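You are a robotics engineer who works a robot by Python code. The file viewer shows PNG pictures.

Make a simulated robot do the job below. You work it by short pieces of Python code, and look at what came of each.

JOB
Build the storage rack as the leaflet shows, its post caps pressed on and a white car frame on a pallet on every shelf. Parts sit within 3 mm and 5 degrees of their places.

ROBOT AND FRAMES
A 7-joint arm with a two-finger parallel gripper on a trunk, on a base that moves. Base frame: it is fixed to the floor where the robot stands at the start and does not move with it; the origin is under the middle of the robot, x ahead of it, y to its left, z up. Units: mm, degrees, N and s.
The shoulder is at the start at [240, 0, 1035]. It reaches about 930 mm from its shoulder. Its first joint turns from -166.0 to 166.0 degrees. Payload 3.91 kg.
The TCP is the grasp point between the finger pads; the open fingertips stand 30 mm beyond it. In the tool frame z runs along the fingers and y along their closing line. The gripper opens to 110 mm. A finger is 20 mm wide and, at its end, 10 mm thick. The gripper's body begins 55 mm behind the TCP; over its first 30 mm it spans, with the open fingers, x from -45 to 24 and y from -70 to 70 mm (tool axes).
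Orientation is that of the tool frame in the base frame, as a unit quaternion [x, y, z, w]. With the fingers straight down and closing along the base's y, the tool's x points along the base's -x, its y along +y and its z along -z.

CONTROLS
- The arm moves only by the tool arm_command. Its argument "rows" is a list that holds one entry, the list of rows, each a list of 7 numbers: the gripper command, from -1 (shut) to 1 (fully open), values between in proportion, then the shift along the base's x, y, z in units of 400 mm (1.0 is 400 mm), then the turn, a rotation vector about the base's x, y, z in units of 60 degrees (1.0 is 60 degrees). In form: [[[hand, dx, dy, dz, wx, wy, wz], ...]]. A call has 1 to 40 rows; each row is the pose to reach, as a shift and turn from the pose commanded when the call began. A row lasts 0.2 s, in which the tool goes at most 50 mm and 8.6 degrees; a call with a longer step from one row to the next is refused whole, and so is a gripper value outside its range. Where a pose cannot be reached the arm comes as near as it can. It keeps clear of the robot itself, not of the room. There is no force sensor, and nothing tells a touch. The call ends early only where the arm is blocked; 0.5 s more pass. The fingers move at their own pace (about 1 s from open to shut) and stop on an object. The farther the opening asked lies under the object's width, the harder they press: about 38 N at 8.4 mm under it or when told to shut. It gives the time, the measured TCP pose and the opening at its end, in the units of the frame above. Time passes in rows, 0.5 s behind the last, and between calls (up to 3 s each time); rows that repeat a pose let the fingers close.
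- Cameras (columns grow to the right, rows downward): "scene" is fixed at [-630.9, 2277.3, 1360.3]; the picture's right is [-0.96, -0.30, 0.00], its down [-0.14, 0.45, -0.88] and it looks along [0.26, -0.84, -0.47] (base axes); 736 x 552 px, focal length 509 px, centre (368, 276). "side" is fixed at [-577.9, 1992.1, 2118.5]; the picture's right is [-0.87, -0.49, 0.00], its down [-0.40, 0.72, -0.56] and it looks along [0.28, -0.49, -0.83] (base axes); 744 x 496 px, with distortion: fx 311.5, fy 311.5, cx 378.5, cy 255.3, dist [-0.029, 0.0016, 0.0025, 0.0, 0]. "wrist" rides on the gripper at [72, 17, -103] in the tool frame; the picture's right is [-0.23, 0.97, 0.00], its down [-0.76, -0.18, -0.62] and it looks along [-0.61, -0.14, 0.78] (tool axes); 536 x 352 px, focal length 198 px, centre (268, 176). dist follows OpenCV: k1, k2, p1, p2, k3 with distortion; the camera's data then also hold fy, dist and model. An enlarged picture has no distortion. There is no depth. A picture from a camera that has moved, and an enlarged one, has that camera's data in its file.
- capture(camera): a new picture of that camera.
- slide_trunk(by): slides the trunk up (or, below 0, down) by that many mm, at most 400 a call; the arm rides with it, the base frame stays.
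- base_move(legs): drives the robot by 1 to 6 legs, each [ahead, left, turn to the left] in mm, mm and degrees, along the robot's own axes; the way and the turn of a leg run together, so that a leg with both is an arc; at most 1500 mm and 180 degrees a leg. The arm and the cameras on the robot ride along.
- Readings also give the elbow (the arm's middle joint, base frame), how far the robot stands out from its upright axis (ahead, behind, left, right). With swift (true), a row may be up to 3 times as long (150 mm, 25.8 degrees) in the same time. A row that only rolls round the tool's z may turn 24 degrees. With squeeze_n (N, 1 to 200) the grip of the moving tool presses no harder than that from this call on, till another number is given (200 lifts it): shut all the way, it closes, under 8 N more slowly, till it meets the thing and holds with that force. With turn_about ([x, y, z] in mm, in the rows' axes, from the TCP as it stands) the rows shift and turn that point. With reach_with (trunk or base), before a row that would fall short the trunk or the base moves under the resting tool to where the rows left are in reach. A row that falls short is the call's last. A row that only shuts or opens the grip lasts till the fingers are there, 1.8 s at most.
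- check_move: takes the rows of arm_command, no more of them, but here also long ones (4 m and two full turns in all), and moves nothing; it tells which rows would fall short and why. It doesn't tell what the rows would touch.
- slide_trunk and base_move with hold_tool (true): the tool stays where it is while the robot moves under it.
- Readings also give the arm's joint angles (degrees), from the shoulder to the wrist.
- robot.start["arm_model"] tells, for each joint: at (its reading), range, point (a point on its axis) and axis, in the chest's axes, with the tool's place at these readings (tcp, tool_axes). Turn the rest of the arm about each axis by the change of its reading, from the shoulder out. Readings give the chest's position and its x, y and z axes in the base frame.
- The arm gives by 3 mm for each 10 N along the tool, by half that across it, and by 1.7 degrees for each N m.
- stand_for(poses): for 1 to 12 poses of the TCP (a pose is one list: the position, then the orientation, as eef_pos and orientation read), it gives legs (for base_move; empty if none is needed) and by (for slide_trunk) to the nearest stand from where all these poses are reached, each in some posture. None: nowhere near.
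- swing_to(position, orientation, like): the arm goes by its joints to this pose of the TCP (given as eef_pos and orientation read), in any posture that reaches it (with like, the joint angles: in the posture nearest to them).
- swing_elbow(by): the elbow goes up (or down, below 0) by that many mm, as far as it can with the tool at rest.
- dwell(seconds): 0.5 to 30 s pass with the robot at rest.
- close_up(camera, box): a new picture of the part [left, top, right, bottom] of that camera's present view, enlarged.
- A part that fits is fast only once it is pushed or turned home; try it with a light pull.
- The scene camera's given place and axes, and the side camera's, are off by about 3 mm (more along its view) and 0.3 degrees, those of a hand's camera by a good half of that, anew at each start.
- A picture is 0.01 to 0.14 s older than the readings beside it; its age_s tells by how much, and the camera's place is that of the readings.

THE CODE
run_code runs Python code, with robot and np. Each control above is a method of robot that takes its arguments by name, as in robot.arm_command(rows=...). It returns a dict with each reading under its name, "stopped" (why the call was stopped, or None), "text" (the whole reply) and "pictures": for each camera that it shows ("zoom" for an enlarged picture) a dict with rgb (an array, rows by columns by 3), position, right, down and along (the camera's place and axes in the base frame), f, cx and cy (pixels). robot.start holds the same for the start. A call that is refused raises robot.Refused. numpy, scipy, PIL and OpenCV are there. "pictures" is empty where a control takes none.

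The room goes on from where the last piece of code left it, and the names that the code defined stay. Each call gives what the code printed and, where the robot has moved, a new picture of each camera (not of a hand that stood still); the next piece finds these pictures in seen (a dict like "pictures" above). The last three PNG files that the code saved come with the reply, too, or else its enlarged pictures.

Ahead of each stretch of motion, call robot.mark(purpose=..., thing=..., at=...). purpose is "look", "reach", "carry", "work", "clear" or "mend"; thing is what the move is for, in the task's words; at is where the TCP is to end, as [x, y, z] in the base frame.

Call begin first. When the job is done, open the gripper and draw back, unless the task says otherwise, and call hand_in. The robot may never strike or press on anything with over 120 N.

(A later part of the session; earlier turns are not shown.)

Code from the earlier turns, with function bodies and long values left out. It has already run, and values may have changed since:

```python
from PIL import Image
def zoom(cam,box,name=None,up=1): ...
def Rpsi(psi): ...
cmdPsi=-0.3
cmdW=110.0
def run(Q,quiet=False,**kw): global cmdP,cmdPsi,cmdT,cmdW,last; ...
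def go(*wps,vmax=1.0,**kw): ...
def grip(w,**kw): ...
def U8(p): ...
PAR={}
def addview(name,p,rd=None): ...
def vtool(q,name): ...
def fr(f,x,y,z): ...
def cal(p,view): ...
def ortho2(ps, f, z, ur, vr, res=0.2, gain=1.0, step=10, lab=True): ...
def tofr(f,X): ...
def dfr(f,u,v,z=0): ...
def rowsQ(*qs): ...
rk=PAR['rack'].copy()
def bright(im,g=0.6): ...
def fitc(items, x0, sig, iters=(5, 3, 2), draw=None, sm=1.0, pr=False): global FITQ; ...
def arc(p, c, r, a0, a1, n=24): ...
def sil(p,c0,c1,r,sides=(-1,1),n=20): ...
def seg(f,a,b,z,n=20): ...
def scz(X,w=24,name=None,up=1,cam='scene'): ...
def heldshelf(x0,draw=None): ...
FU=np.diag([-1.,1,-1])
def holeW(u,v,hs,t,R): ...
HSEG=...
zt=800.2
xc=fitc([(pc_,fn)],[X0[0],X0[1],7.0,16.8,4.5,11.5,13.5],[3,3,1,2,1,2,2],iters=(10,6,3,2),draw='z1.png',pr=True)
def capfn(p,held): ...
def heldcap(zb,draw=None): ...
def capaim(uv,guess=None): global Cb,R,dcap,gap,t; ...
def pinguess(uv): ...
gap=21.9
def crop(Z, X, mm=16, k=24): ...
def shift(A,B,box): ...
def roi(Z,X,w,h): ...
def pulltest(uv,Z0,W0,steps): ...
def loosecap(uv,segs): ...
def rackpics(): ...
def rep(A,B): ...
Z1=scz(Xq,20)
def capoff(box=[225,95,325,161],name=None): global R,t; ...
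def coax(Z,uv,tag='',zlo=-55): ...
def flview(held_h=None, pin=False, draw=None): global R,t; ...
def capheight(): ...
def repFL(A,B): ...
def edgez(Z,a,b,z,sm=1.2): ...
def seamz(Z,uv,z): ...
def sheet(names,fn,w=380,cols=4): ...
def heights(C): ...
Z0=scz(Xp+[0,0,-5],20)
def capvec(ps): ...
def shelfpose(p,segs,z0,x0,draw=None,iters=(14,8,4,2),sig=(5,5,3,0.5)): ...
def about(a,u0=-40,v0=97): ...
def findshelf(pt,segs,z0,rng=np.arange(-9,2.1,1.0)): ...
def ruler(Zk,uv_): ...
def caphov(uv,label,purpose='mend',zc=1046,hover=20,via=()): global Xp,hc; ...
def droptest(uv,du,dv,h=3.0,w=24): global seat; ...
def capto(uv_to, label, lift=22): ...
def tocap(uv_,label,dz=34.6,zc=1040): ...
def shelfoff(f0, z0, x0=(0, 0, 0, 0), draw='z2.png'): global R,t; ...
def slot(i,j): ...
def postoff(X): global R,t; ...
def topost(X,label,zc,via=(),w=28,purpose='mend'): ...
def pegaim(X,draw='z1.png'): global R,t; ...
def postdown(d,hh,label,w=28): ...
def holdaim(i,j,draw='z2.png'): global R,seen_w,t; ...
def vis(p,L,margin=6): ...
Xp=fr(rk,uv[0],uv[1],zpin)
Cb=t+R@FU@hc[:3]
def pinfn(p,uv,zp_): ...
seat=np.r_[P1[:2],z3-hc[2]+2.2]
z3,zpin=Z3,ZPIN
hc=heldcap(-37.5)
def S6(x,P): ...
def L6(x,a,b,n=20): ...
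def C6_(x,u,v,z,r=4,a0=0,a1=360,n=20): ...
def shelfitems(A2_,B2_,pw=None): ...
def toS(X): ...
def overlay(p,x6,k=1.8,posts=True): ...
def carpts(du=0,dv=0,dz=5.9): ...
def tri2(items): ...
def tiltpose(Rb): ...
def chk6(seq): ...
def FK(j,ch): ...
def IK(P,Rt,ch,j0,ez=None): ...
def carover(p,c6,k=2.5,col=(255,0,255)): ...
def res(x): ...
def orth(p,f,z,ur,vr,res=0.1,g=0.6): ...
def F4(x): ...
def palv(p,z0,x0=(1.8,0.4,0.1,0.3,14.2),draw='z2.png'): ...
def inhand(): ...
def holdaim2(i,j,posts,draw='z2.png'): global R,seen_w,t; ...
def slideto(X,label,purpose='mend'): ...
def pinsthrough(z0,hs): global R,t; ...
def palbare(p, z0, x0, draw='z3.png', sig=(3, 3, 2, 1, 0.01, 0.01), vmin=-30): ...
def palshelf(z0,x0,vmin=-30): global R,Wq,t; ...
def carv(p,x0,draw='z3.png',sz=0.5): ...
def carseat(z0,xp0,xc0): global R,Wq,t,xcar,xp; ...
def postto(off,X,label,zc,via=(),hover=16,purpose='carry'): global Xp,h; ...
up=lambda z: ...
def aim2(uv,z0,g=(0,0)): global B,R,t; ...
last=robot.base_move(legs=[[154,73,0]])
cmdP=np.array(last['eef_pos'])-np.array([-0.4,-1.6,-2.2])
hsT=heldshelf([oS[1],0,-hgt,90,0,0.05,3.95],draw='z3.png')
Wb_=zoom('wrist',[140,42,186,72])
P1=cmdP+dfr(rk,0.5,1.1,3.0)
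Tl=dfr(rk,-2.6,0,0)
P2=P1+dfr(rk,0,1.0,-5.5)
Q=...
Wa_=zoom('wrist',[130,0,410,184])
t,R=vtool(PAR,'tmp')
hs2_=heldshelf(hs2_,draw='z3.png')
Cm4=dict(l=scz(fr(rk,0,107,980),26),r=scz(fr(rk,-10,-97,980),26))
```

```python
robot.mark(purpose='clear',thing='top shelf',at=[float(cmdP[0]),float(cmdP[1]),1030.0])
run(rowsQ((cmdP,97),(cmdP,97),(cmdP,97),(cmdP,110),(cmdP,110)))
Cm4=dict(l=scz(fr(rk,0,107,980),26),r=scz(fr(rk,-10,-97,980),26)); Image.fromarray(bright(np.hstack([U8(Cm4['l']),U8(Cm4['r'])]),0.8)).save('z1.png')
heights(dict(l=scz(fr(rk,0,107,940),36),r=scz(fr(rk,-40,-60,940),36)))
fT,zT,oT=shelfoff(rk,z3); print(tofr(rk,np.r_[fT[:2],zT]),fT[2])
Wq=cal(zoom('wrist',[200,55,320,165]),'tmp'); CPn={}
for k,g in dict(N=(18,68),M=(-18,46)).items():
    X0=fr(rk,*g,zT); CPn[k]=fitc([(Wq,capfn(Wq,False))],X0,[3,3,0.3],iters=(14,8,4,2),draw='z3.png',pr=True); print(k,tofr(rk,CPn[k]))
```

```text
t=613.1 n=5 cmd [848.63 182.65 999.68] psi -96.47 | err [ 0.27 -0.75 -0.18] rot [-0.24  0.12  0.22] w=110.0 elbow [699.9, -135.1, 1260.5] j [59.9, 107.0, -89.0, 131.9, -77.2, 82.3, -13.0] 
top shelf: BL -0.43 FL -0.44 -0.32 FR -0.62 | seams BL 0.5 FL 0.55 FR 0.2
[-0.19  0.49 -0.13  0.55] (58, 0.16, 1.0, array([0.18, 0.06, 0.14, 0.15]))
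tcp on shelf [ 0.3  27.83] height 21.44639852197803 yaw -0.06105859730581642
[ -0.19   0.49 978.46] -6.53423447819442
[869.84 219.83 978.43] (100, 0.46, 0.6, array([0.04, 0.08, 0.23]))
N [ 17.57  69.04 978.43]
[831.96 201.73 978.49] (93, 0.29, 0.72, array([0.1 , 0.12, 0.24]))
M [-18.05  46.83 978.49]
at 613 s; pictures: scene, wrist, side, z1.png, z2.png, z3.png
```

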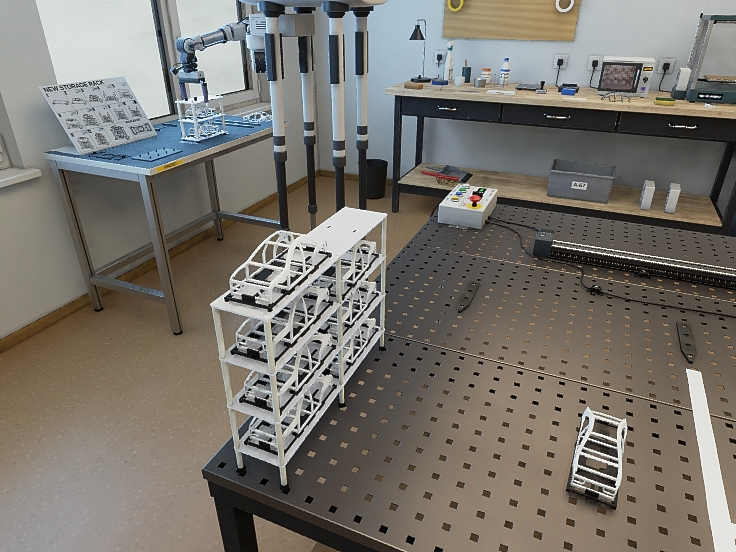

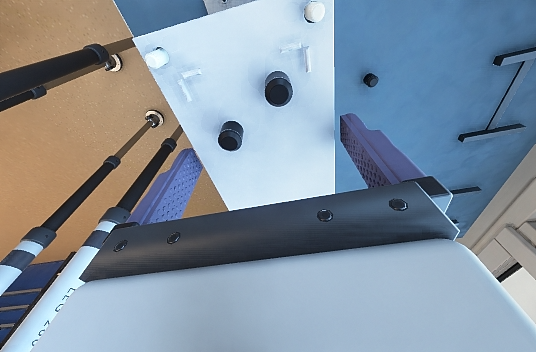

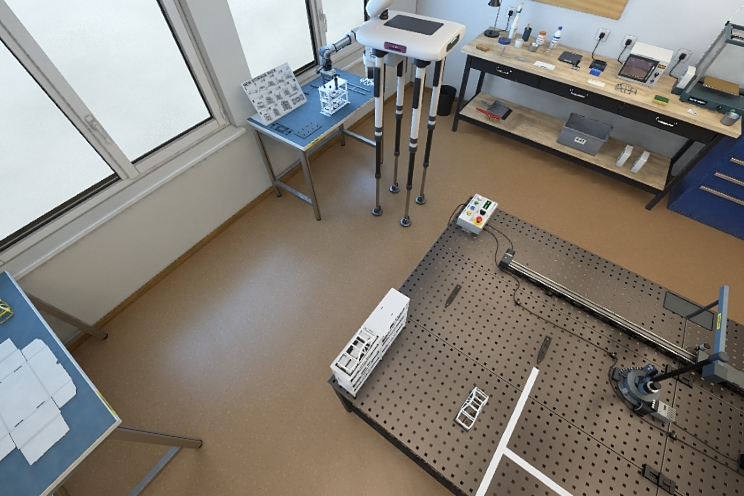

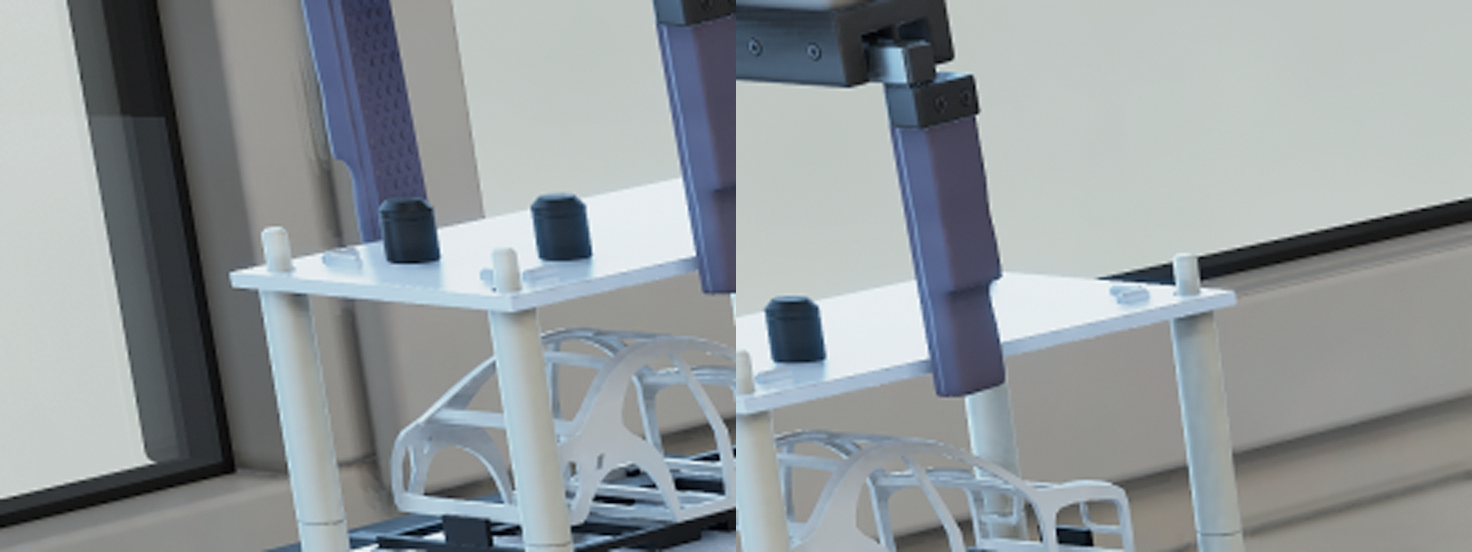

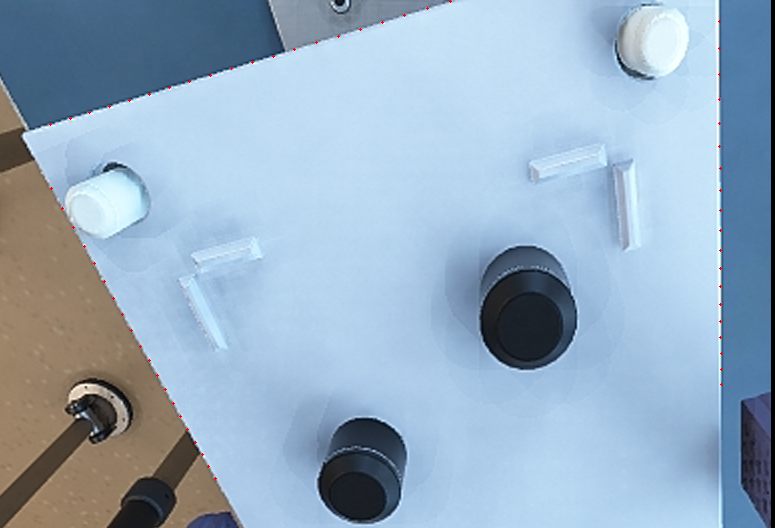

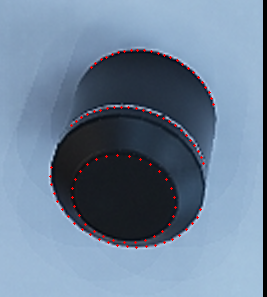

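```python
ERR=np.array([0.1,-1.1,-0.6])
def capreach(X,label,via=(),zc=1040,w=26):
    global xc,t,R
    Pf=X+[0,0,34.6]-ERR; robot.mark(purpose='reach',thing=label,at=list(map(float,Pf+ERR)))
    via=list(via) or [dict(P=np.r_[cmdP[:2],zc],r=8,v=0.45)]
    go(*via,dict(P=np.r_[Pf[:2],min(zc,Pf[2]+40)],psi=-96.4,t=np.zeros(3),w=w,r=8,v=0.8),dict(P=Pf+[0,0,9],v=0.3,r=2),dict(P=Pf,v=0.12))
    Wq=zoom('wrist',[225,95,325,161]); addview('tmp',Wq,last); pq=cal(Wq,'tmp'); t,R=vtool(PAR,'tmp')
    xc=fitc([(pq,capfn(pq,False))],X,[3,3,0.4],iters=(14,8,4,2),draw='z2.png',pr=True); print('cap - tcp',xc-t); return xc-t
def captake(d,uv,label,via=(),hover=19):
    global hc,Xp
    assert np.abs(d[:2]).max()<3 and -37.5<d[2]<-32.3
    P0=cmdP+np.r_[d[:2]*0.8,0]; run(rowsQ((P0,cmdW),(P0,0))); assert 12.5<last['gripper_width']<15.6
    hc=heldcap(d[2]); Xp=fr(rk,uv[0],uv[1],zpin); hov=Xp+dfr(rk,-hc[1],hc[0],hover-hc[2])-ERR
    robot.mark(purpose='carry',thing=label,at=[float(Xp[0]),float(Xp[1]),float(z3-hc[2])])
    zc=hov[2]+4; via=list(via) or [dict(P=np.r_[cmdP[:2],zc],v=0.5,r=10)]
    go(dict(P=cmdP+[0,0,8],v=0.2,r=2),*via,dict(P=np.r_[hov[:2],zc],r=3,v=0.8),dict(P=hov,v=0.08)); assert 12.5<last['gripper_width']<15.6
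    hc=heldcap(hc[2])
def capaim2(uv,g=(0,0)):
    global t,R,Cb,dcap,gap
    Wp=zoom('wrist',[245,108,285,138]); addview('tmp',Wp,last); t,R=vtool(PAR,'tmp'); p=cal(Wp,'tmp'); Cb=t+R@FU@hc[:3]
    segs,box=HSEG[uv]; W=cal(zoom('wrist',box),'tmp')
    xs=fitc([(W,lambda x:[seg(F4(x),s[0],s[1],z3+x[3]+(s[2] if len(s)>2 else 0)) for s in segs])],[g[0],g[1],-0.1,0.3],[1.5,1.5,0.2,0.6],iters=(5,3,2),draw='z2.png',pr=True); zp_=z3+xs[3]+10.7
    fnp=lambda x:[arc(p,fr(rk,uv[0]+x[0],uv[1]+x[1],zp_),2.35,-80,80,24),arc(p,fr(rk,uv[0]+x[0],uv[1]+x[1],zp_-1.6),3.45,-50,50,12)]+sil(p,fr(rk,uv[0]+x[0],uv[1]+x[1],zp_-8),fr(rk,uv[0]+x[0],uv[1]+x[1],zp_-3),3.5,n=10)
    best=max(((fitc([(p,fnp)],xs[:2]+[0,dv],[3,3],iters=(7,4,2),sm=1.5),FITQ[0]*FITQ[2]) for dv in(-0.8,-0.4,0,0.4,0.8)),key=lambda a:a[1])[0]
    x=fitc([(p,fnp)],best,[3,3],iters=(3,2),sm=1.5,draw='z3.png',pr=True)
    gap=Cb[2]-zp_; dcap=np.array(uv)+x-tofr(rk,Cb)[:2]; print('gap',round(gap,2),'pin-cap',dcap,'hole-cap',np.array(uv)+xs[:2]-tofr(rk,Cb)[:2])
d=capreach(CPn['N'],'post cap',via=[dict(P=cmdP+[0,0,38],r=10,v=0.5)],zc=1038)
captake(d,(40,97),'post cap, onto the back-left post'); capaim2((40,97))
```

```text
t=614.7 n=6 cmd [ 869.74  220.93 1013.63] psi -96.40 | err [-0.34 -1.73 -2.03] rot [-0.25 -0.07  0.32] w=26.4 elbow [729.2, -108.6, 1262.4] j [53.7, 107.0, -88.1, 127.1, -75.4, 81.6, -11.8] 
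[869.9  219.66 977.89] (93, 0.24, 0.83, array([0.06, 0.15, 0.28]))
cap - tcp [  0.02   0.34 -33.86]
t=615.6 n=2 cmd [ 869.76  221.2  1013.63] psi -96.40 | err [-0.46 -1.9  -2.03] rot [-0.25 -0.07  0.32] w=13.5 elbow [729.2, -108.6, 1262.4] j [53.7, 107.0, -88.1, 127.1, -75.4, 81.6, -11.8] 
[ -0.53  -0.1  -33.79] (79, 0.59, 0.62, array([0.11, 0.06, 0.21]))
t=617.0 n=5 cmd [ 895.18  245.67 1041.99] psi -96.40 | err [-0.18 -0.37 -1.09] rot [-0.25 -0.07  0.32] w=13.4 elbow [749.5, -85.5, 1272.6] j [48.2, 108.8, -86.2, 120.5, -72.0, 84.0, -12.4] 
[ -0.51  -0.06 -33.77] (82, 0.48, 0.72, array([0.08, 0.05, 0.14]))
[ 0.15 -0.39 -0.11  0.16] (59, 0.16, 0.81, array([0.26, 0.12, 0.12, 0.25]))
[0.61 0.2 ] (50, 0.25, 0.88, array([0.02, 0.02]))
gap 18.51 pin-cap [ 0.79 -0.37] hole-cap [ 0.32 -0.96]
at 617 s; pictures: scene, wrist, side, z2.png, z3.png
```

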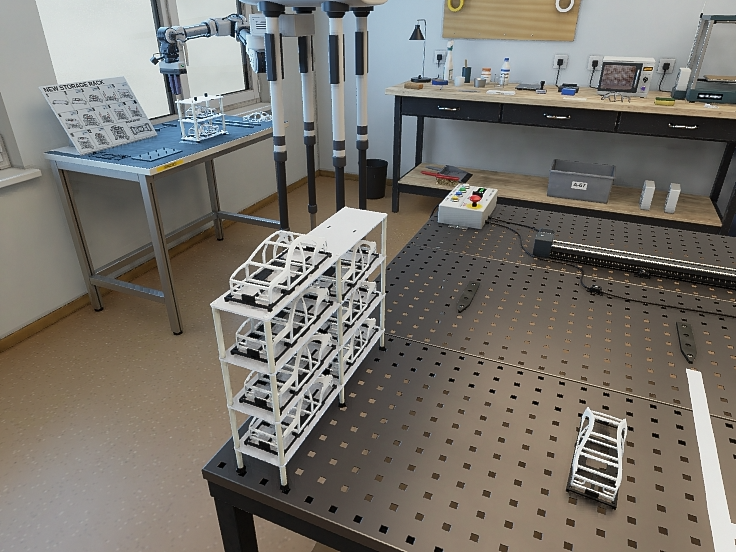

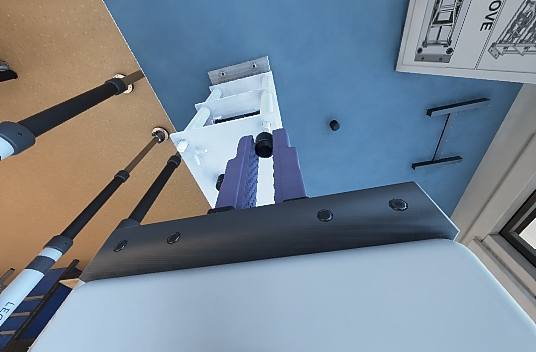

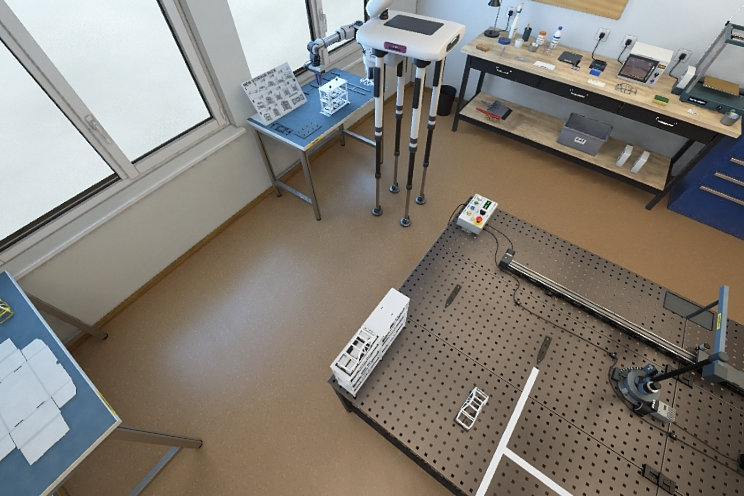

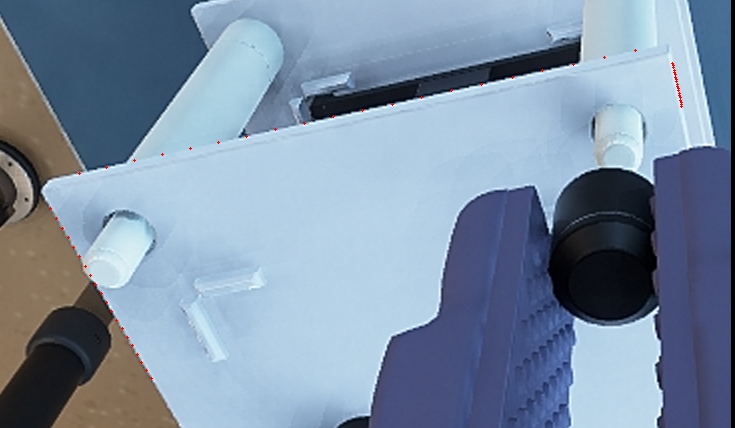

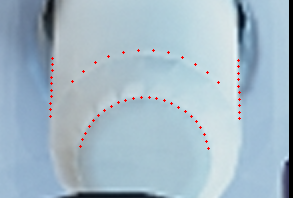

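```python
def cappress2(uv,label,over=8.0,pull=3.0):
    global seat,Z0,Z1,hc
    P1=cmdP+dfr(rk,dcap[0],dcap[1],0); seat=P1-[0,0,gap+10.7]; e0=last['eef_pos'][2]-cmdP[2]
    go(dict(P=P1+[0,0,-13],v=0.25,r=2),dict(P=seat+[0,0,4],v=0.09))
    e1=last['eef_pos'][2]-cmdP[2]; h1=heldcap(hc[2]); assert e1-e0<3.0 and abs(h1[2]-hc[2])<1.0,(e0,e1)
    robot.mark(purpose='work',thing=label,at=list(map(float,seat+ERR)))
    run(rowsQ(*[(seat+[0,0,z],0) for z in(1,-2,-5,-over,-over,-4,-0.3)]))
    Xq=fr(rk,*uv,z3); Z0=scz(Xq,20); h1=heldcap(hc[2])
    run(rowsQ((seat+[0,0,pull*0.5],0),(seat+[0,0,pull],0)))
    Z1=scz(Xq,20); mm=np.linalg.norm(Xq-Z0['position'])/Z0['f']
    f=shift(Z0,Z1,roi(Z0,fr(rk,uv[0]-16,uv[1],z3+32),30,22))*mm; s=shift(Z0,Z1,roi(Z0,fr(rk,uv[0],uv[1],z3-6),40,20))*mm
    print('finger rise %.2f, shelf and post rise %.2f'%(-f[1],-s[1]))
    Image.fromarray(bright(np.hstack([ruler(Z0,uv),ruler(Z1,uv)]),0.8)).save('z1.png')
cappress2((40,97),'post cap, pressed on')
```

```text
t=618.2 n=4 cmd [ 895.92  245.22 1016.78] psi -96.40 | err [-1.12 -0.62 -1.18] rot [-0.25 -0.07  0.32] w=13.4 elbow [751.0, -84.1, 1262.1] j [47.9, 107.2, -89.3, 121.3, -75.0, 82.1, -12.0] 
[ -0.52  -0.07 -33.75] (81, 0.47, 0.72, array([0.08, 0.05, 0.14]))
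t=619.9 n=7 cmd [ 895.92  245.22 1012.48] psi -96.40 | err [ 0.28 -0.32  0.12] rot [-0.25 -0.07  0.32] w=13.4 elbow [749.2, -84.4, 1260.5] j [47.7, 107.0, -89.7, 121.3, -75.4, 81.8, -11.8] 
[ -0.51  -0.06 -33.76] (79, 0.49, 0.73, array([0.08, 0.05, 0.13]))
t=620.8 n=2 cmd [ 895.92  245.22 1015.78] psi -96.40 | err [-0.82 -0.62 -1.88] rot [-0.25 -0.07  0.24] w=13.4 elbow [753.1, -84.5, 1264.8] j [48.0, 107.2, -89.3, 121.3, -75.0, 82.0, -12.0] 
finger rise 3.51, shelf and post rise 3.54
at 621 s; pictures: scene, wrist, side, z1.png
```

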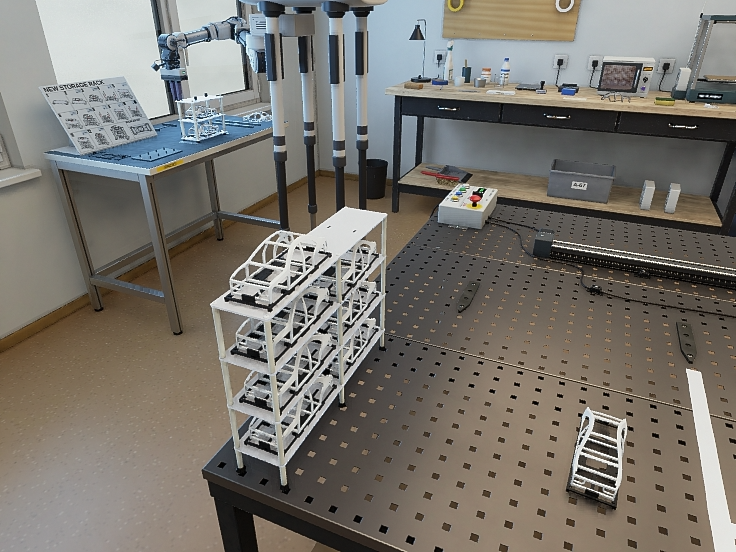

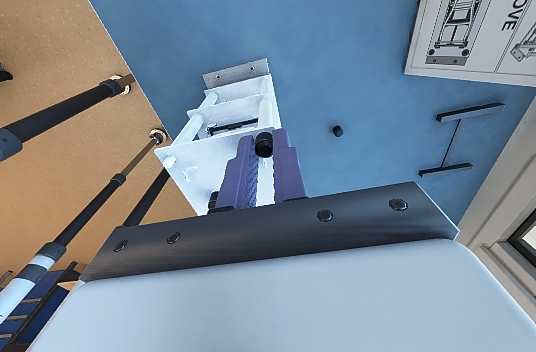

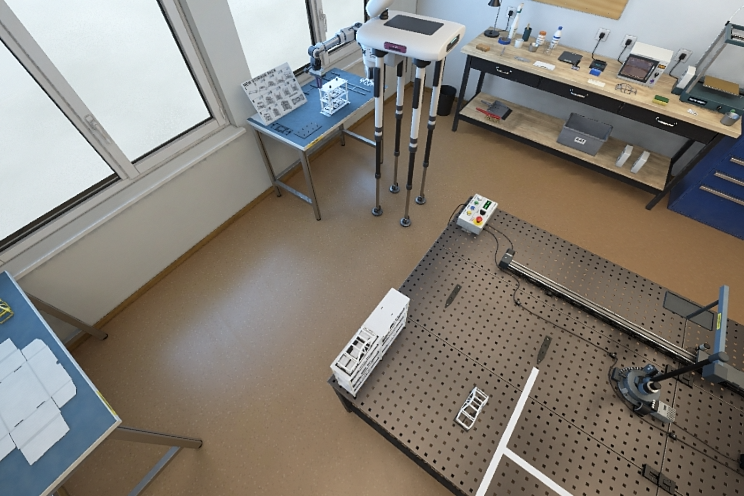

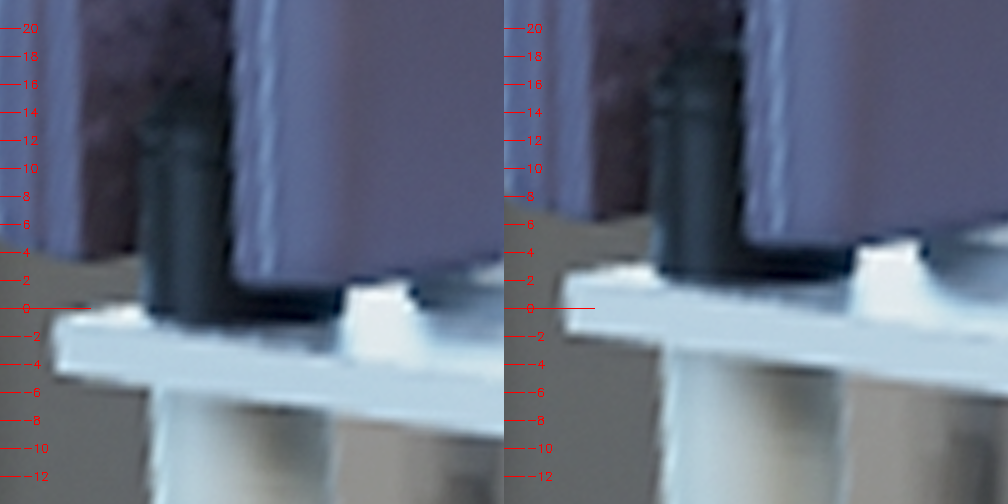

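```python
def capdone2(w=26):
    run(rowsQ((seat+[0,0,0.6],0),(seat+[0,0,-0.8],0)))
    robot.mark(purpose='clear',thing='post cap',at=[float(cmdP[0]),float(cmdP[1]),1040.0]); grip(w)
capdone2(); ERR=np.array([-0.3,-1.0,-1.3])
heights(dict(l=scz(fr(rk,0,107,940),36),r=scz(fr(rk,-40,-60,940),36)))
d=capreach(CPn['M'],'post cap',zc=1036)
captake(d,(-40,97),'post cap, onto the front-left post'); capaim2((-40,97))
```

```text
t=621.4 n=2 cmd [ 895.92  245.22 1011.98] psi -96.40 | err [-0.62 -2.42 -0.18] rot [-0.25 -0.07  0.32] w=13.4 elbow [752.3, -85.1, 1261.7] j [48.0, 107.0, -89.7, 121.6, -75.5, 81.7, -11.8] 
t=622.2 n=1 cmd [ 895.92  245.22 1011.98] psi -96.40 | err [-0.72 -2.02 -2.38] rot [-0.17 -0.15  0.32] w=25.4 elbow [752.3, -85.1, 1261.7] j [48.0, 106.9, -89.8, 121.6, -75.5, 81.6, -11.8] 
top shelf: BL -0.39 FL -0.41 -0.46 FR -0.69 | seams BL 0.65 FL 0.55 FR 0.2
t=623.8 n=6 cmd [ 832.26  202.73 1014.39] psi -96.40 | err [-1.76 -1.53 -1.99] rot [-0.17 -0.15  0.32] w=25.4 elbow [700.2, -131.8, 1265.6] j [59.8, 107.5, -85.8, 134.6, -74.7, 80.9, -10.2] 
[831.88 201.35 977.57] (92, 0.31, 0.8, array([0.07, 0.16, 0.3 ]))
cap - tcp [  0.86   0.55 -34.98]
t=624.7 n=2 cmd [ 832.94  203.18 1014.39] psi -96.40 | err [-0.54 -1.68 -1.89] rot [-0.17 -0.15  0.32] w=13.8 elbow [699.3, -130.5, 1264.2] j [59.7, 107.5, -85.9, 134.3, -74.7, 81.0, -10.3] 
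[ -0.48  -0.05 -34.96] (79, 0.67, 0.63, array([0.08, 0.06, 0.14]))
t=626.3 n=6 cmd [ 816.04  254.55 1043.86] psi -96.40 | err [-1.14 -1.05 -0.56] rot [-0.25 -0.07  0.32] w=13.8 elbow [731.2, -95.8, 1269.2] j [51.4, 107.3, -80.3, 133.8, -71.0, 85.1, -1.3] 
[ -0.43  -0.05 -34.97] (75, 0.47, 0.73, array([0.08, 0.05, 0.14]))
[-0.59 -0.06 -0.1   0.15] (80, 0.17, 1.0, array([0.15, 0.09, 0.08, 0.16]))
[-0.58 -0.4 ] (48, 0.29, 0.88, array([0.02, 0.03]))
gap 19.14 pin-cap [-0.15  0.19] hole-cap [-0.17  0.53]
at 626 s; pictures: scene, wrist, side, z2.png, z3.png
```

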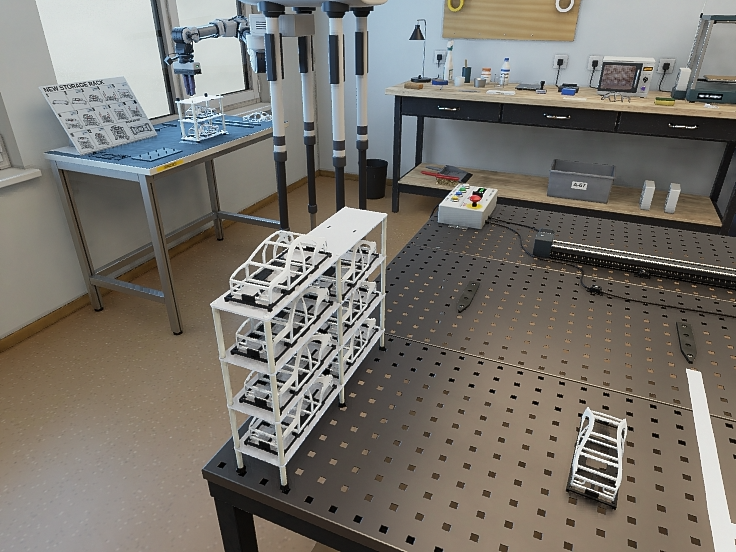

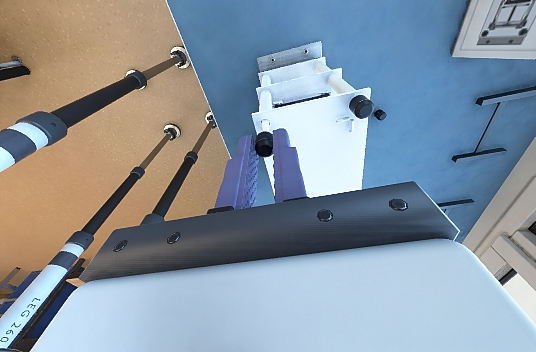

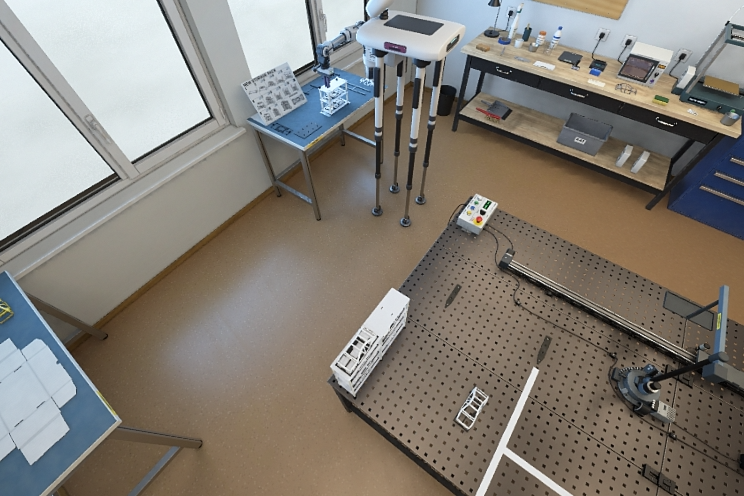

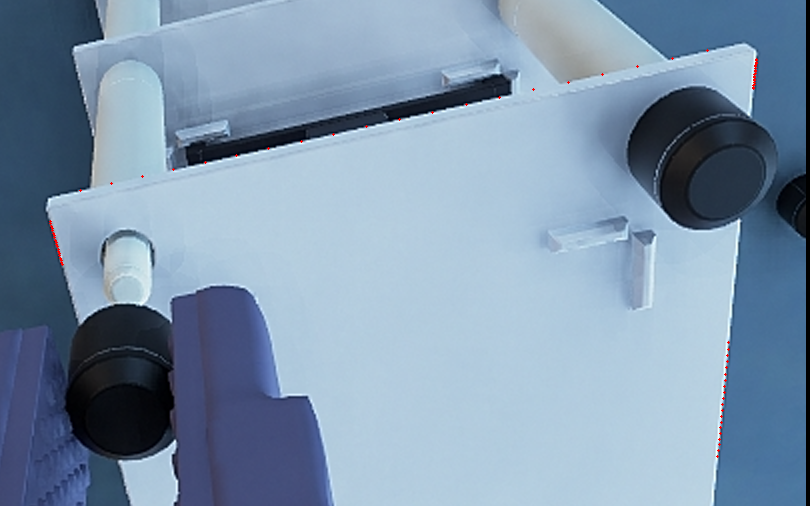

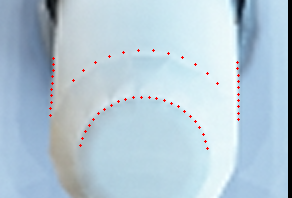

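```python
cappress2((-40,97),'post cap, pressed on',pull=2.2)
```

```text
t=627.4 n=4 cmd [ 815.91  254.76 1018.02] psi -96.40 | err [-0.71 -1.46 -1.22] rot [-0.17 -0.15  0.32] w=13.8 elbow [741.1, -96.7, 1257.5] j [50.9, 106.0, -84.2, 134.9, -74.7, 83.0, -0.5] 
[ -0.47  -0.09 -34.95] (79, 0.48, 0.66, array([0.08, 0.05, 0.14]))
t=629.1 n=7 cmd [ 815.91  254.76 1013.72] psi -96.40 | err [-0.01 -0.66 -0.52] rot [-0.17 -0.15  0.32] w=13.8 elbow [741.1, -96.0, 1255.6] j [50.7, 105.8, -84.8, 135.1, -75.3, 82.7, -0.2] 
[ -0.46  -0.08 -34.96] (78, 0.47, 0.69, array([0.08, 0.05, 0.14]))
t=629.6 n=2 cmd [ 815.91  254.76 1016.22] psi -96.40 | err [-0.41 -2.26 -2.52] rot [-0.17 -0.15  0.32] w=13.8 elbow [742.4, -97.7, 1258.2] j [50.7, 105.9, -84.6, 135.0, -75.0, 82.8, -0.3] 
finger rise 1.70, shelf and post rise 1.87
at 630 s; pictures: scene, wrist, side, z1.png
```

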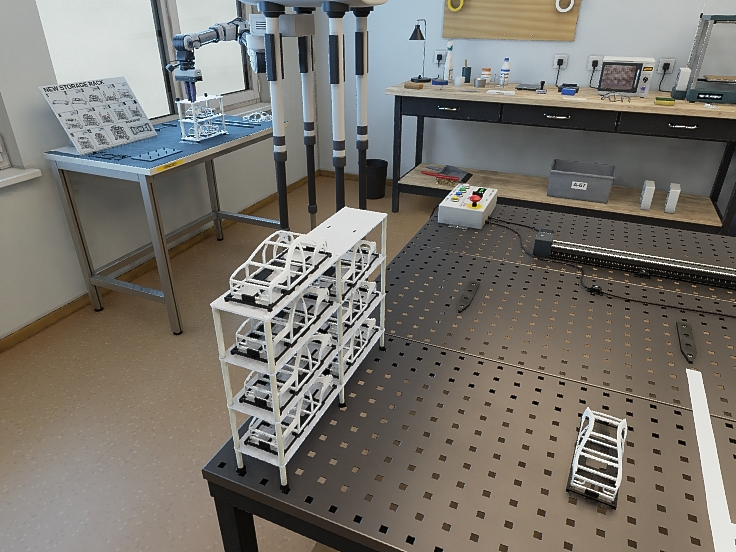

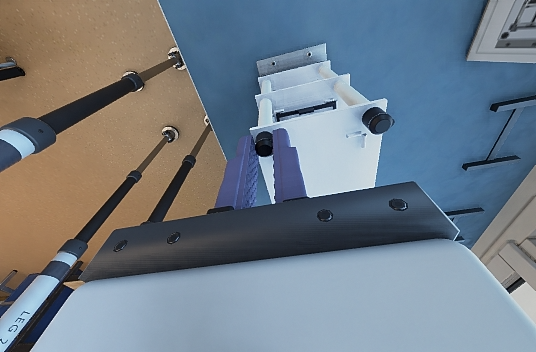

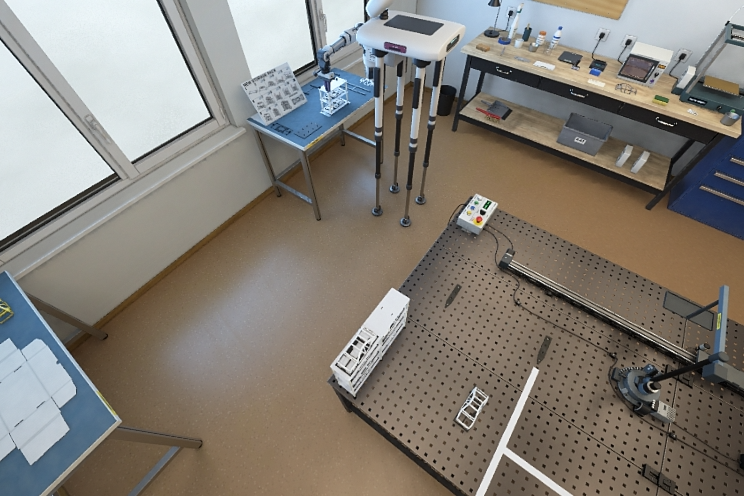

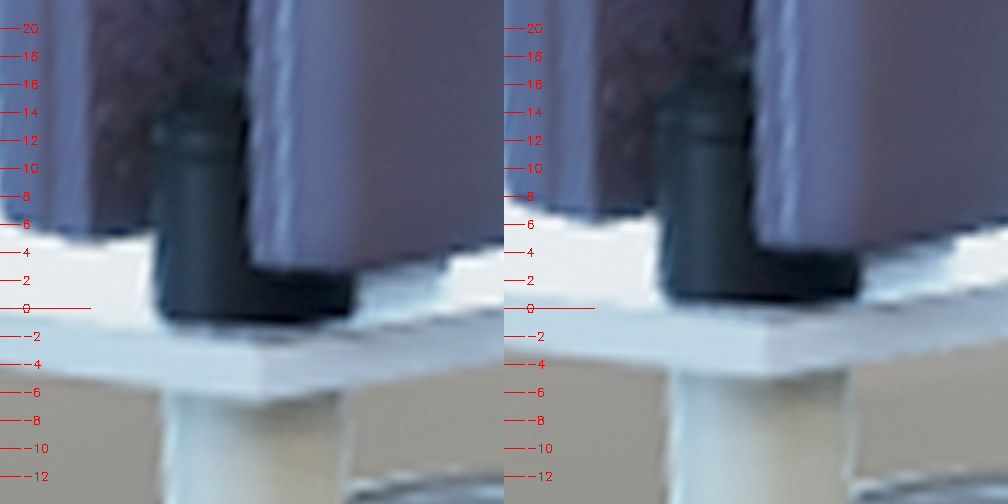

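```python
capdone2()
d=capreach(fr(rk,17.8,-65.3,z3),'post cap',zc=1036)
captake(d,(-40,-97),'post cap, onto the front-right post'); capaim2((-40,-97))
```

```text
t=630.4 n=2 cmd [ 815.91  254.76 1013.22] psi -96.40 | err [-0.51 -1.46  0.88] rot [-0.18 -0.31  0.32] w=13.8 elbow [743.1, -100.1, 1258.8] j [50.7, 105.8, -84.9, 135.0, -75.4, 82.6, -0.3] 
t=631.2 n=1 cmd [ 815.91  254.76 1013.22] psi -96.40 | err [-0.51 -0.66 -1.82] rot [-0.18 -0.31  0.32] w=26.0 elbow [740.8, -98.9, 1255.7] j [50.6, 105.7, -85.0, 135.1, -75.5, 82.5, -0.2] 
t=633.4 n=9 cmd [ 855.38   87.3  1013.81] psi -96.40 | err [-0.98 -0.   -2.31] rot [-0.17 -0.15  0.32] w=26.0 elbow [621.4, -183.1, 1222.6] j [75.6, 100.5, -84.1, 130.0, -78.4, 87.8, -29.6] 
[852.85  88.29 977.25] (91, 0.26, 0.82, array([0.07, 0.15, 0.29]))
cap - tcp [ -2.51   1.62 -34.9 ]
t=634.3 n=2 cmd [ 853.37   88.6  1013.81] psi -96.40 | err [-0.17 -1.4  -0.41] rot [-0.17 -0.15  0.32] w=14.0 elbow [616.2, -185.1, 1224.0] j [75.7, 100.5, -84.0, 130.4, -78.3, 87.8, -29.4] 
[ -1.15  -0.13 -34.68] (77, 0.56, 0.65, array([0.15, 0.06, 0.29]))
t=635.9 n=6 cmd [ 794.41   61.09 1043.59] psi -96.40 | err [ 0.99 -0.49 -1.09] rot [-0.17 -0.15  0.32] w=14.0 elbow [547.3, -203.1, 1228.6] j [87.2, 100.3, -76.4, 138.3, -73.3, 91.3, -31.9] 
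[ -1.14  -0.1  -34.65] (76, 0.48, 0.62, array([0.08, 0.06, 0.15]))
[ 1.12  0.49 -0.08  0.4 ] (53, 0.18, 1.0, array([0.18, 0.12, 0.14, 0.18]))
[0.62 0.03] (44, 0.31, 0.93, array([0.02, 0.03]))
gap 18.95 pin-cap [-1.54  0.05] hole-cap [-1.04  0.51]
at 636 s; pictures: scene, wrist, side, z2.png, z3.png
```

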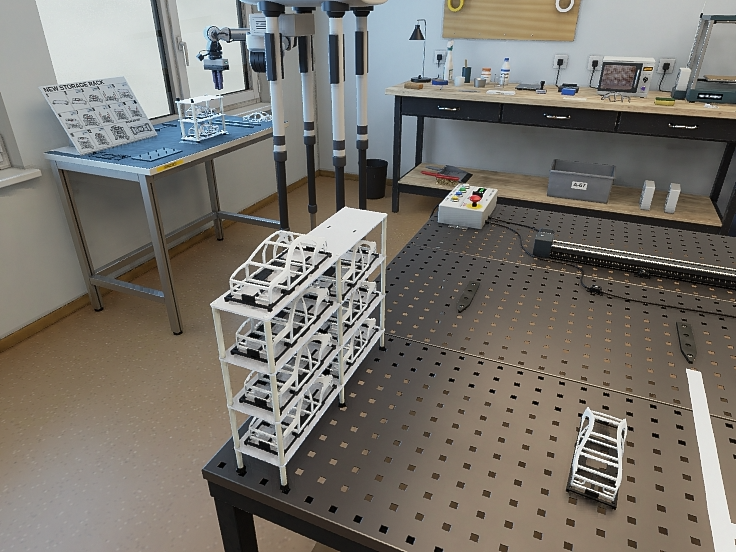

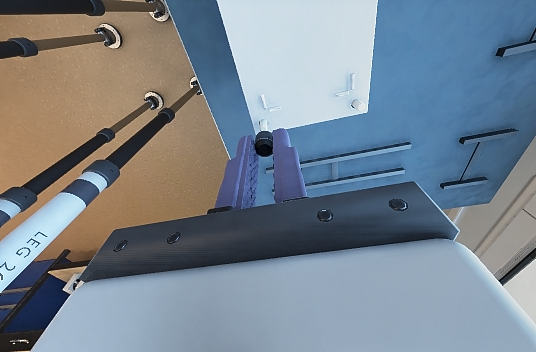

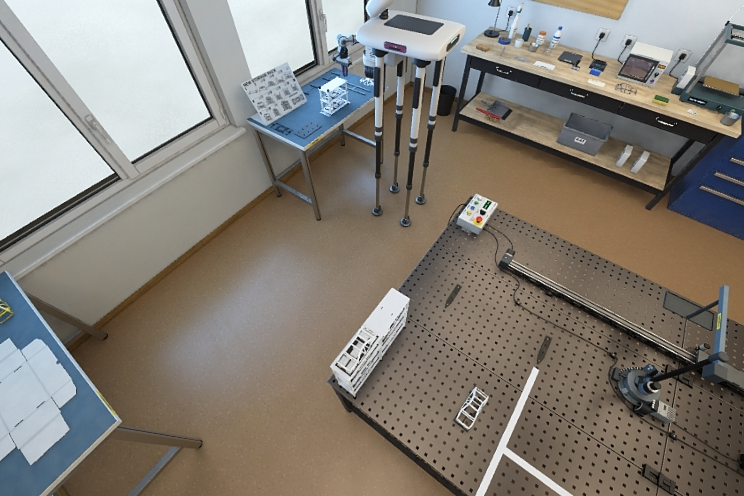

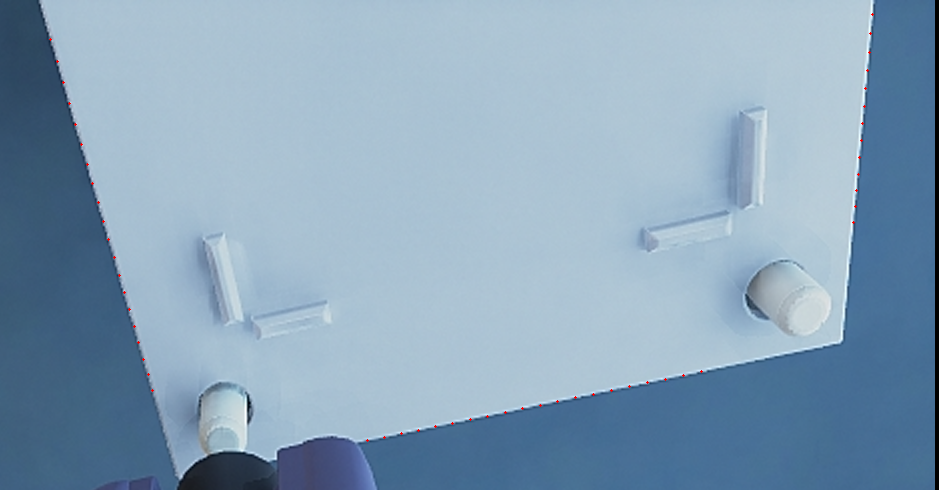

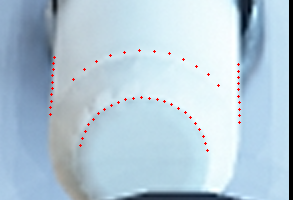

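```python
dcap=np.array([-1.0,0.15]); cappress2((-40,-97),'post cap, pressed on',pull=2.2)
```

```text
t=637.1 n=4 cmd [ 793.43   61.35 1017.94] psi -96.40 | err [ 1.07 -0.45 -0.14] rot [-0.17 -0.15  0.32] w=14.0 elbow [546.9, -203.9, 1217.6] j [87.1, 98.8, -80.5, 139.5, -77.3, 89.5, -31.4] 
[ -1.18  -0.08 -34.61] (77, 0.63, 0.6, array([0.09, 0.06, 0.16]))
t=638.8 n=7 cmd [ 793.43   61.35 1013.64] psi -96.40 | err [-0.53 -0.85 -0.64] rot [-0.18 -0.31  0.32] w=14.0 elbow [548.2, -205.3, 1216.5] j [87.3, 98.6, -81.1, 139.9, -77.9, 89.2, -31.2] 
[ -1.17  -0.1  -34.6 ] (77, 0.48, 0.62, array([0.09, 0.05, 0.17]))
t=639.4 n=2 cmd [ 793.43   61.35 1016.14] psi -96.40 | err [-0.13 -2.35 -2.04] rot [-0.17 -0.15  0.32] w=14.0 elbow [544.1, -204.4, 1218.4] j [87.4, 98.7, -80.8, 139.7, -77.6, 89.3, -31.5] 
finger rise 1.73, shelf and post rise 1.69
at 639 s; pictures: scene, wrist, side, z1.png
```

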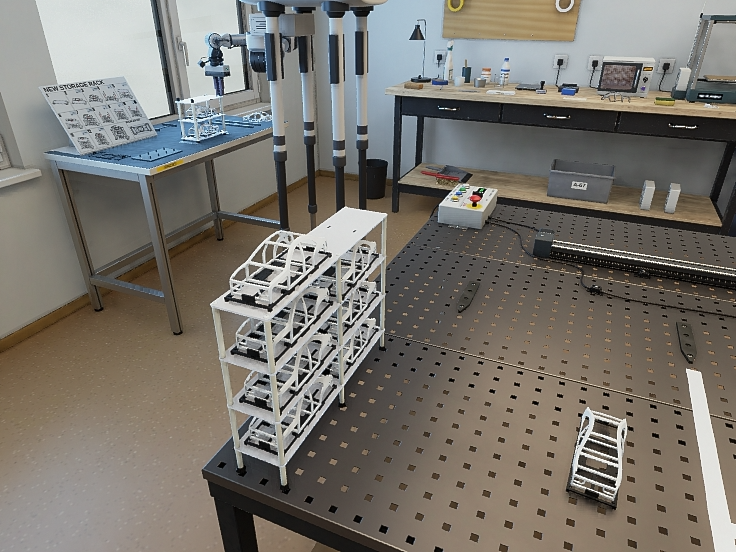

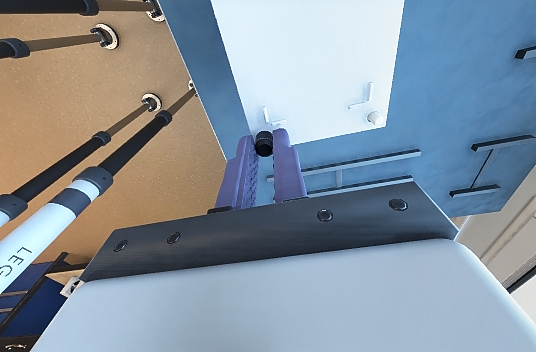

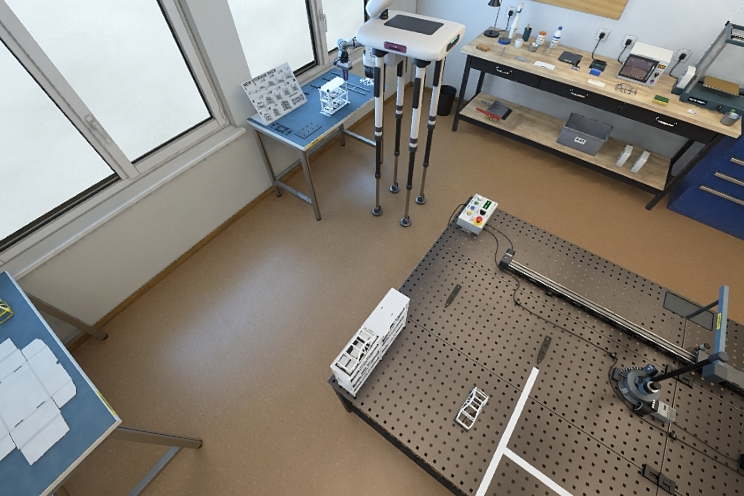

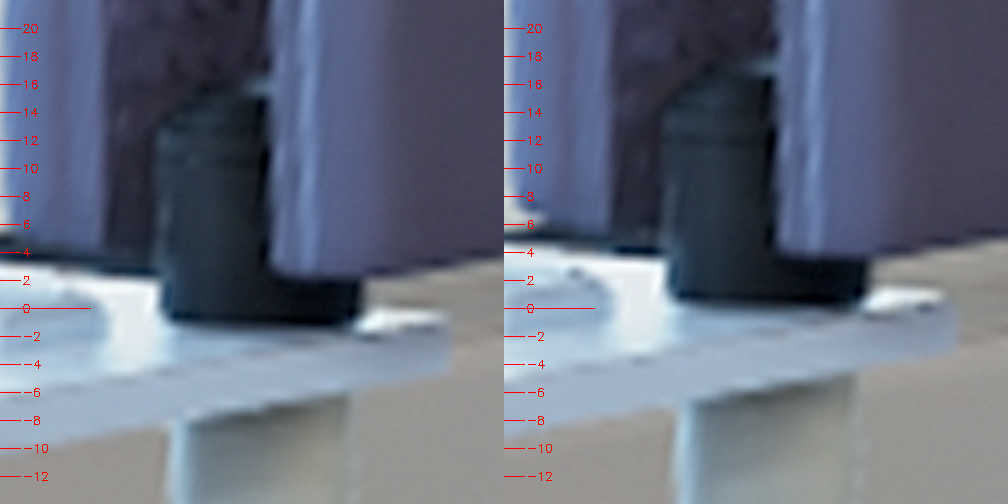

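```python
capdone2()
ch=np.array(last['chest position']) if 'chest position' in last else np.array([397.5,149.5,1155.4])
for ez in(1100,1130):
    j,e,pts=IK(np.array([985,130,835.]),Rpsi(-96.4),ch,np.array([54,87,-104,105,-96,77,-31.]),ez)
    L=np.vstack([np.linspace(pts[3],pts[4],10),np.linspace(pts[4],pts[5],20)]); print(np.round(j),min(np.linalg.norm(L-fr(rk,u,v,995),axis=1).min() for u in(-50,0,50) for v in(-107,-50,0,50)))
d=capreach(np.array([985.2,130.5,zt]),'post cap',via=[dict(P=np.r_[cmdP[:2],1040],r=10,v=0.45),dict(P=np.array([985,120,1040.]),r=30)],zc=1040)
Image.fromarray(U8(scz(np.array([900,100,950.]),110))).save('z1.png')
```

```text
t=640.2 n=2 cmd [ 793.43   61.35 1013.14] psi -96.40 | err [-1.73 -1.75 -0.64] rot [-0.18 -0.31  0.32] w=14.0 elbow [548.6, -205.7, 1219.5] j [87.2, 98.6, -81.2, 139.8, -78.0, 89.1, -31.3] 
t=641.1 n=1 cmd [ 793.43   61.35 1013.14] psi -96.40 | err [-0.63 -1.75 -1.54] rot [-0.18 -0.31  0.32] w=26.0 elbow [548.6, -205.7, 1219.5] j [87.3, 98.5, -81.3, 139.8, -78.1, 89.1, -31.3] 
[  54.   82. -101.  103. -100.   81.  -33.] 68.20079537118473
[  53.   87. -105.  103.  -96.   76.  -33.] 79.39055284888502
t=644.4 n=14 cmd [985.5 131.5 836.1] psi -96.40 | err [-1.9 -2.  -1.4] rot [-0.18 -0.31  0.32] w=26.0 elbow [738.2, -121.3, 1129.3] j [53.0, 88.2, -104.9, 103.8, -95.7, 76.1, -32.6] 
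[985.67 130.98 799.56] (92, 0.26, 0.88, array([0.06, 0.16, 0.3 ]))
cap - tcp [  0.9    1.14 -35.44]
at 644 s; pictures: scene, wrist, side, z2.png, z1.png
```

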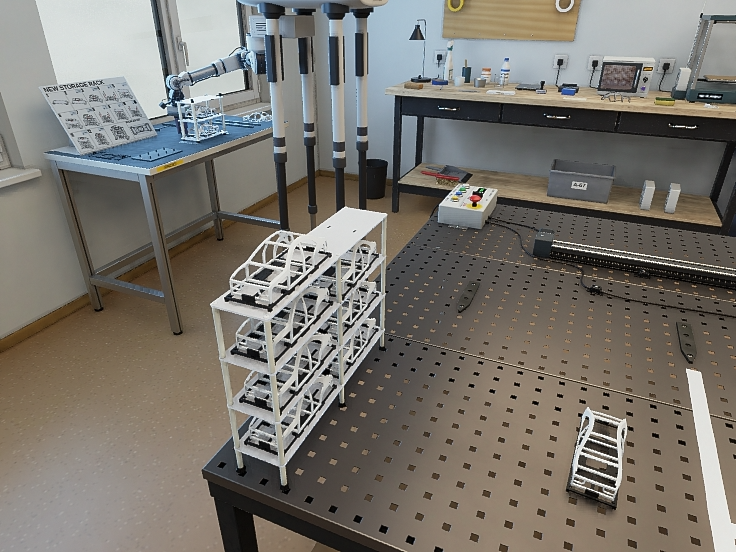

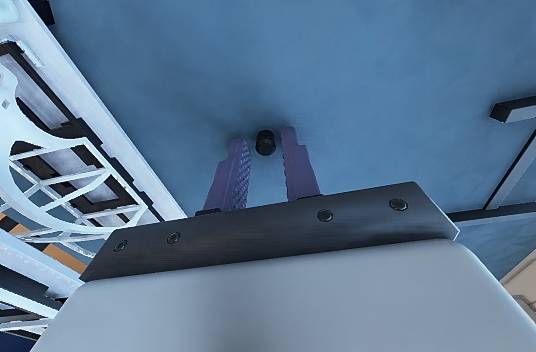

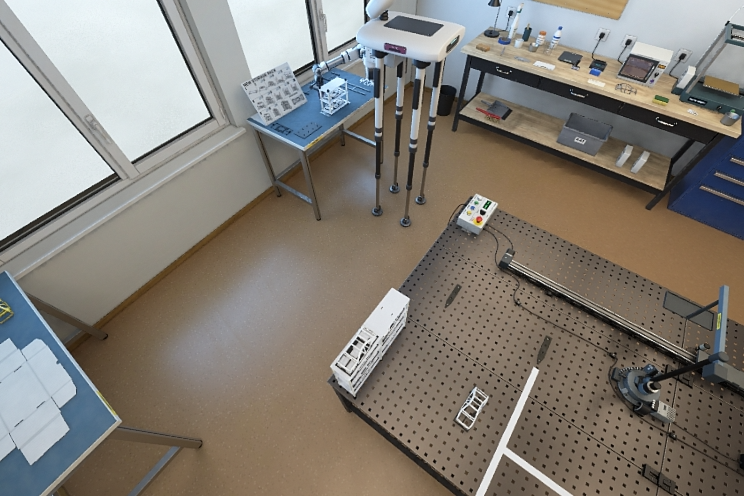

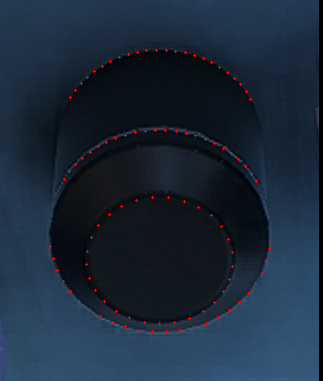

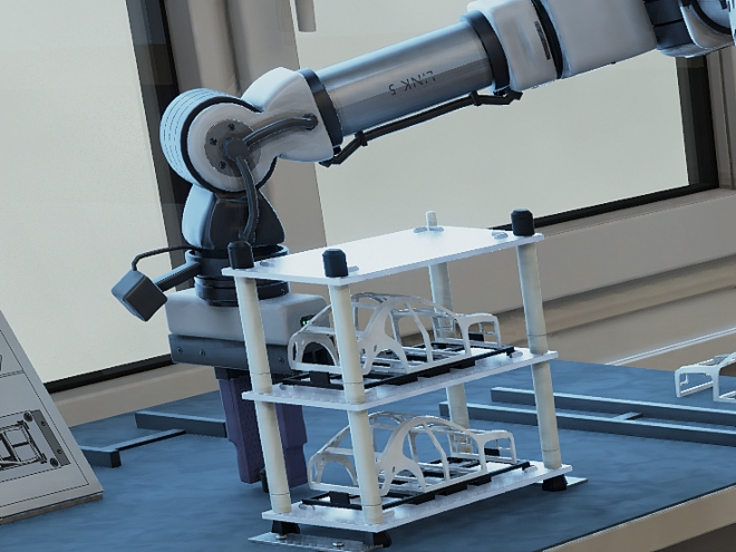

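```python
import inspect
captake(d,(40,-97),'post cap, onto the back-right post')
capaim2((40,-97))
```

```text
t=645.2 n=2 cmd [986.22 132.41 836.1 ] psi -96.40 | err [-1.42 -0.71 -0.8 ] rot [-0.18 -0.31  0.32] w=13.5 elbow [741.6, -118.7, 1131.1] j [52.8, 88.2, -104.9, 103.7, -95.7, 76.1, -32.5] 
[  0.22  -0.04 -34.93] (74, 0.43, 0.77, array([0.16, 0.06, 0.29]))
t=648.7 n=15 cmd [ 873.98   53.54 1043.83] psi -96.40 | err [-0.78 -0.04 -2.83] rot [-0.17 -0.15  0.32] w=13.5 elbow [601.7, -186.5, 1231.7] j [77.8, 102.3, -80.4, 124.1, -74.7, 91.0, -37.0] 
[  0.18  -0.05 -34.86] (78, 0.64, 0.62, array([0.11, 0.06, 0.19]))
[-0.02  0.67 -0.02 -0.84] (50, 0.19, 0.9, array([0.26, 0.2 , 0.2 , 0.27]))
[-0.22  0.77] (49, 0.28, 0.84, array([0.02, 0.02]))
gap 19.12 pin-cap [-0.55  0.64] hole-cap [-0.35  0.54]
at 649 s; pictures: scene, wrist, side, z2.png, z3.png
```

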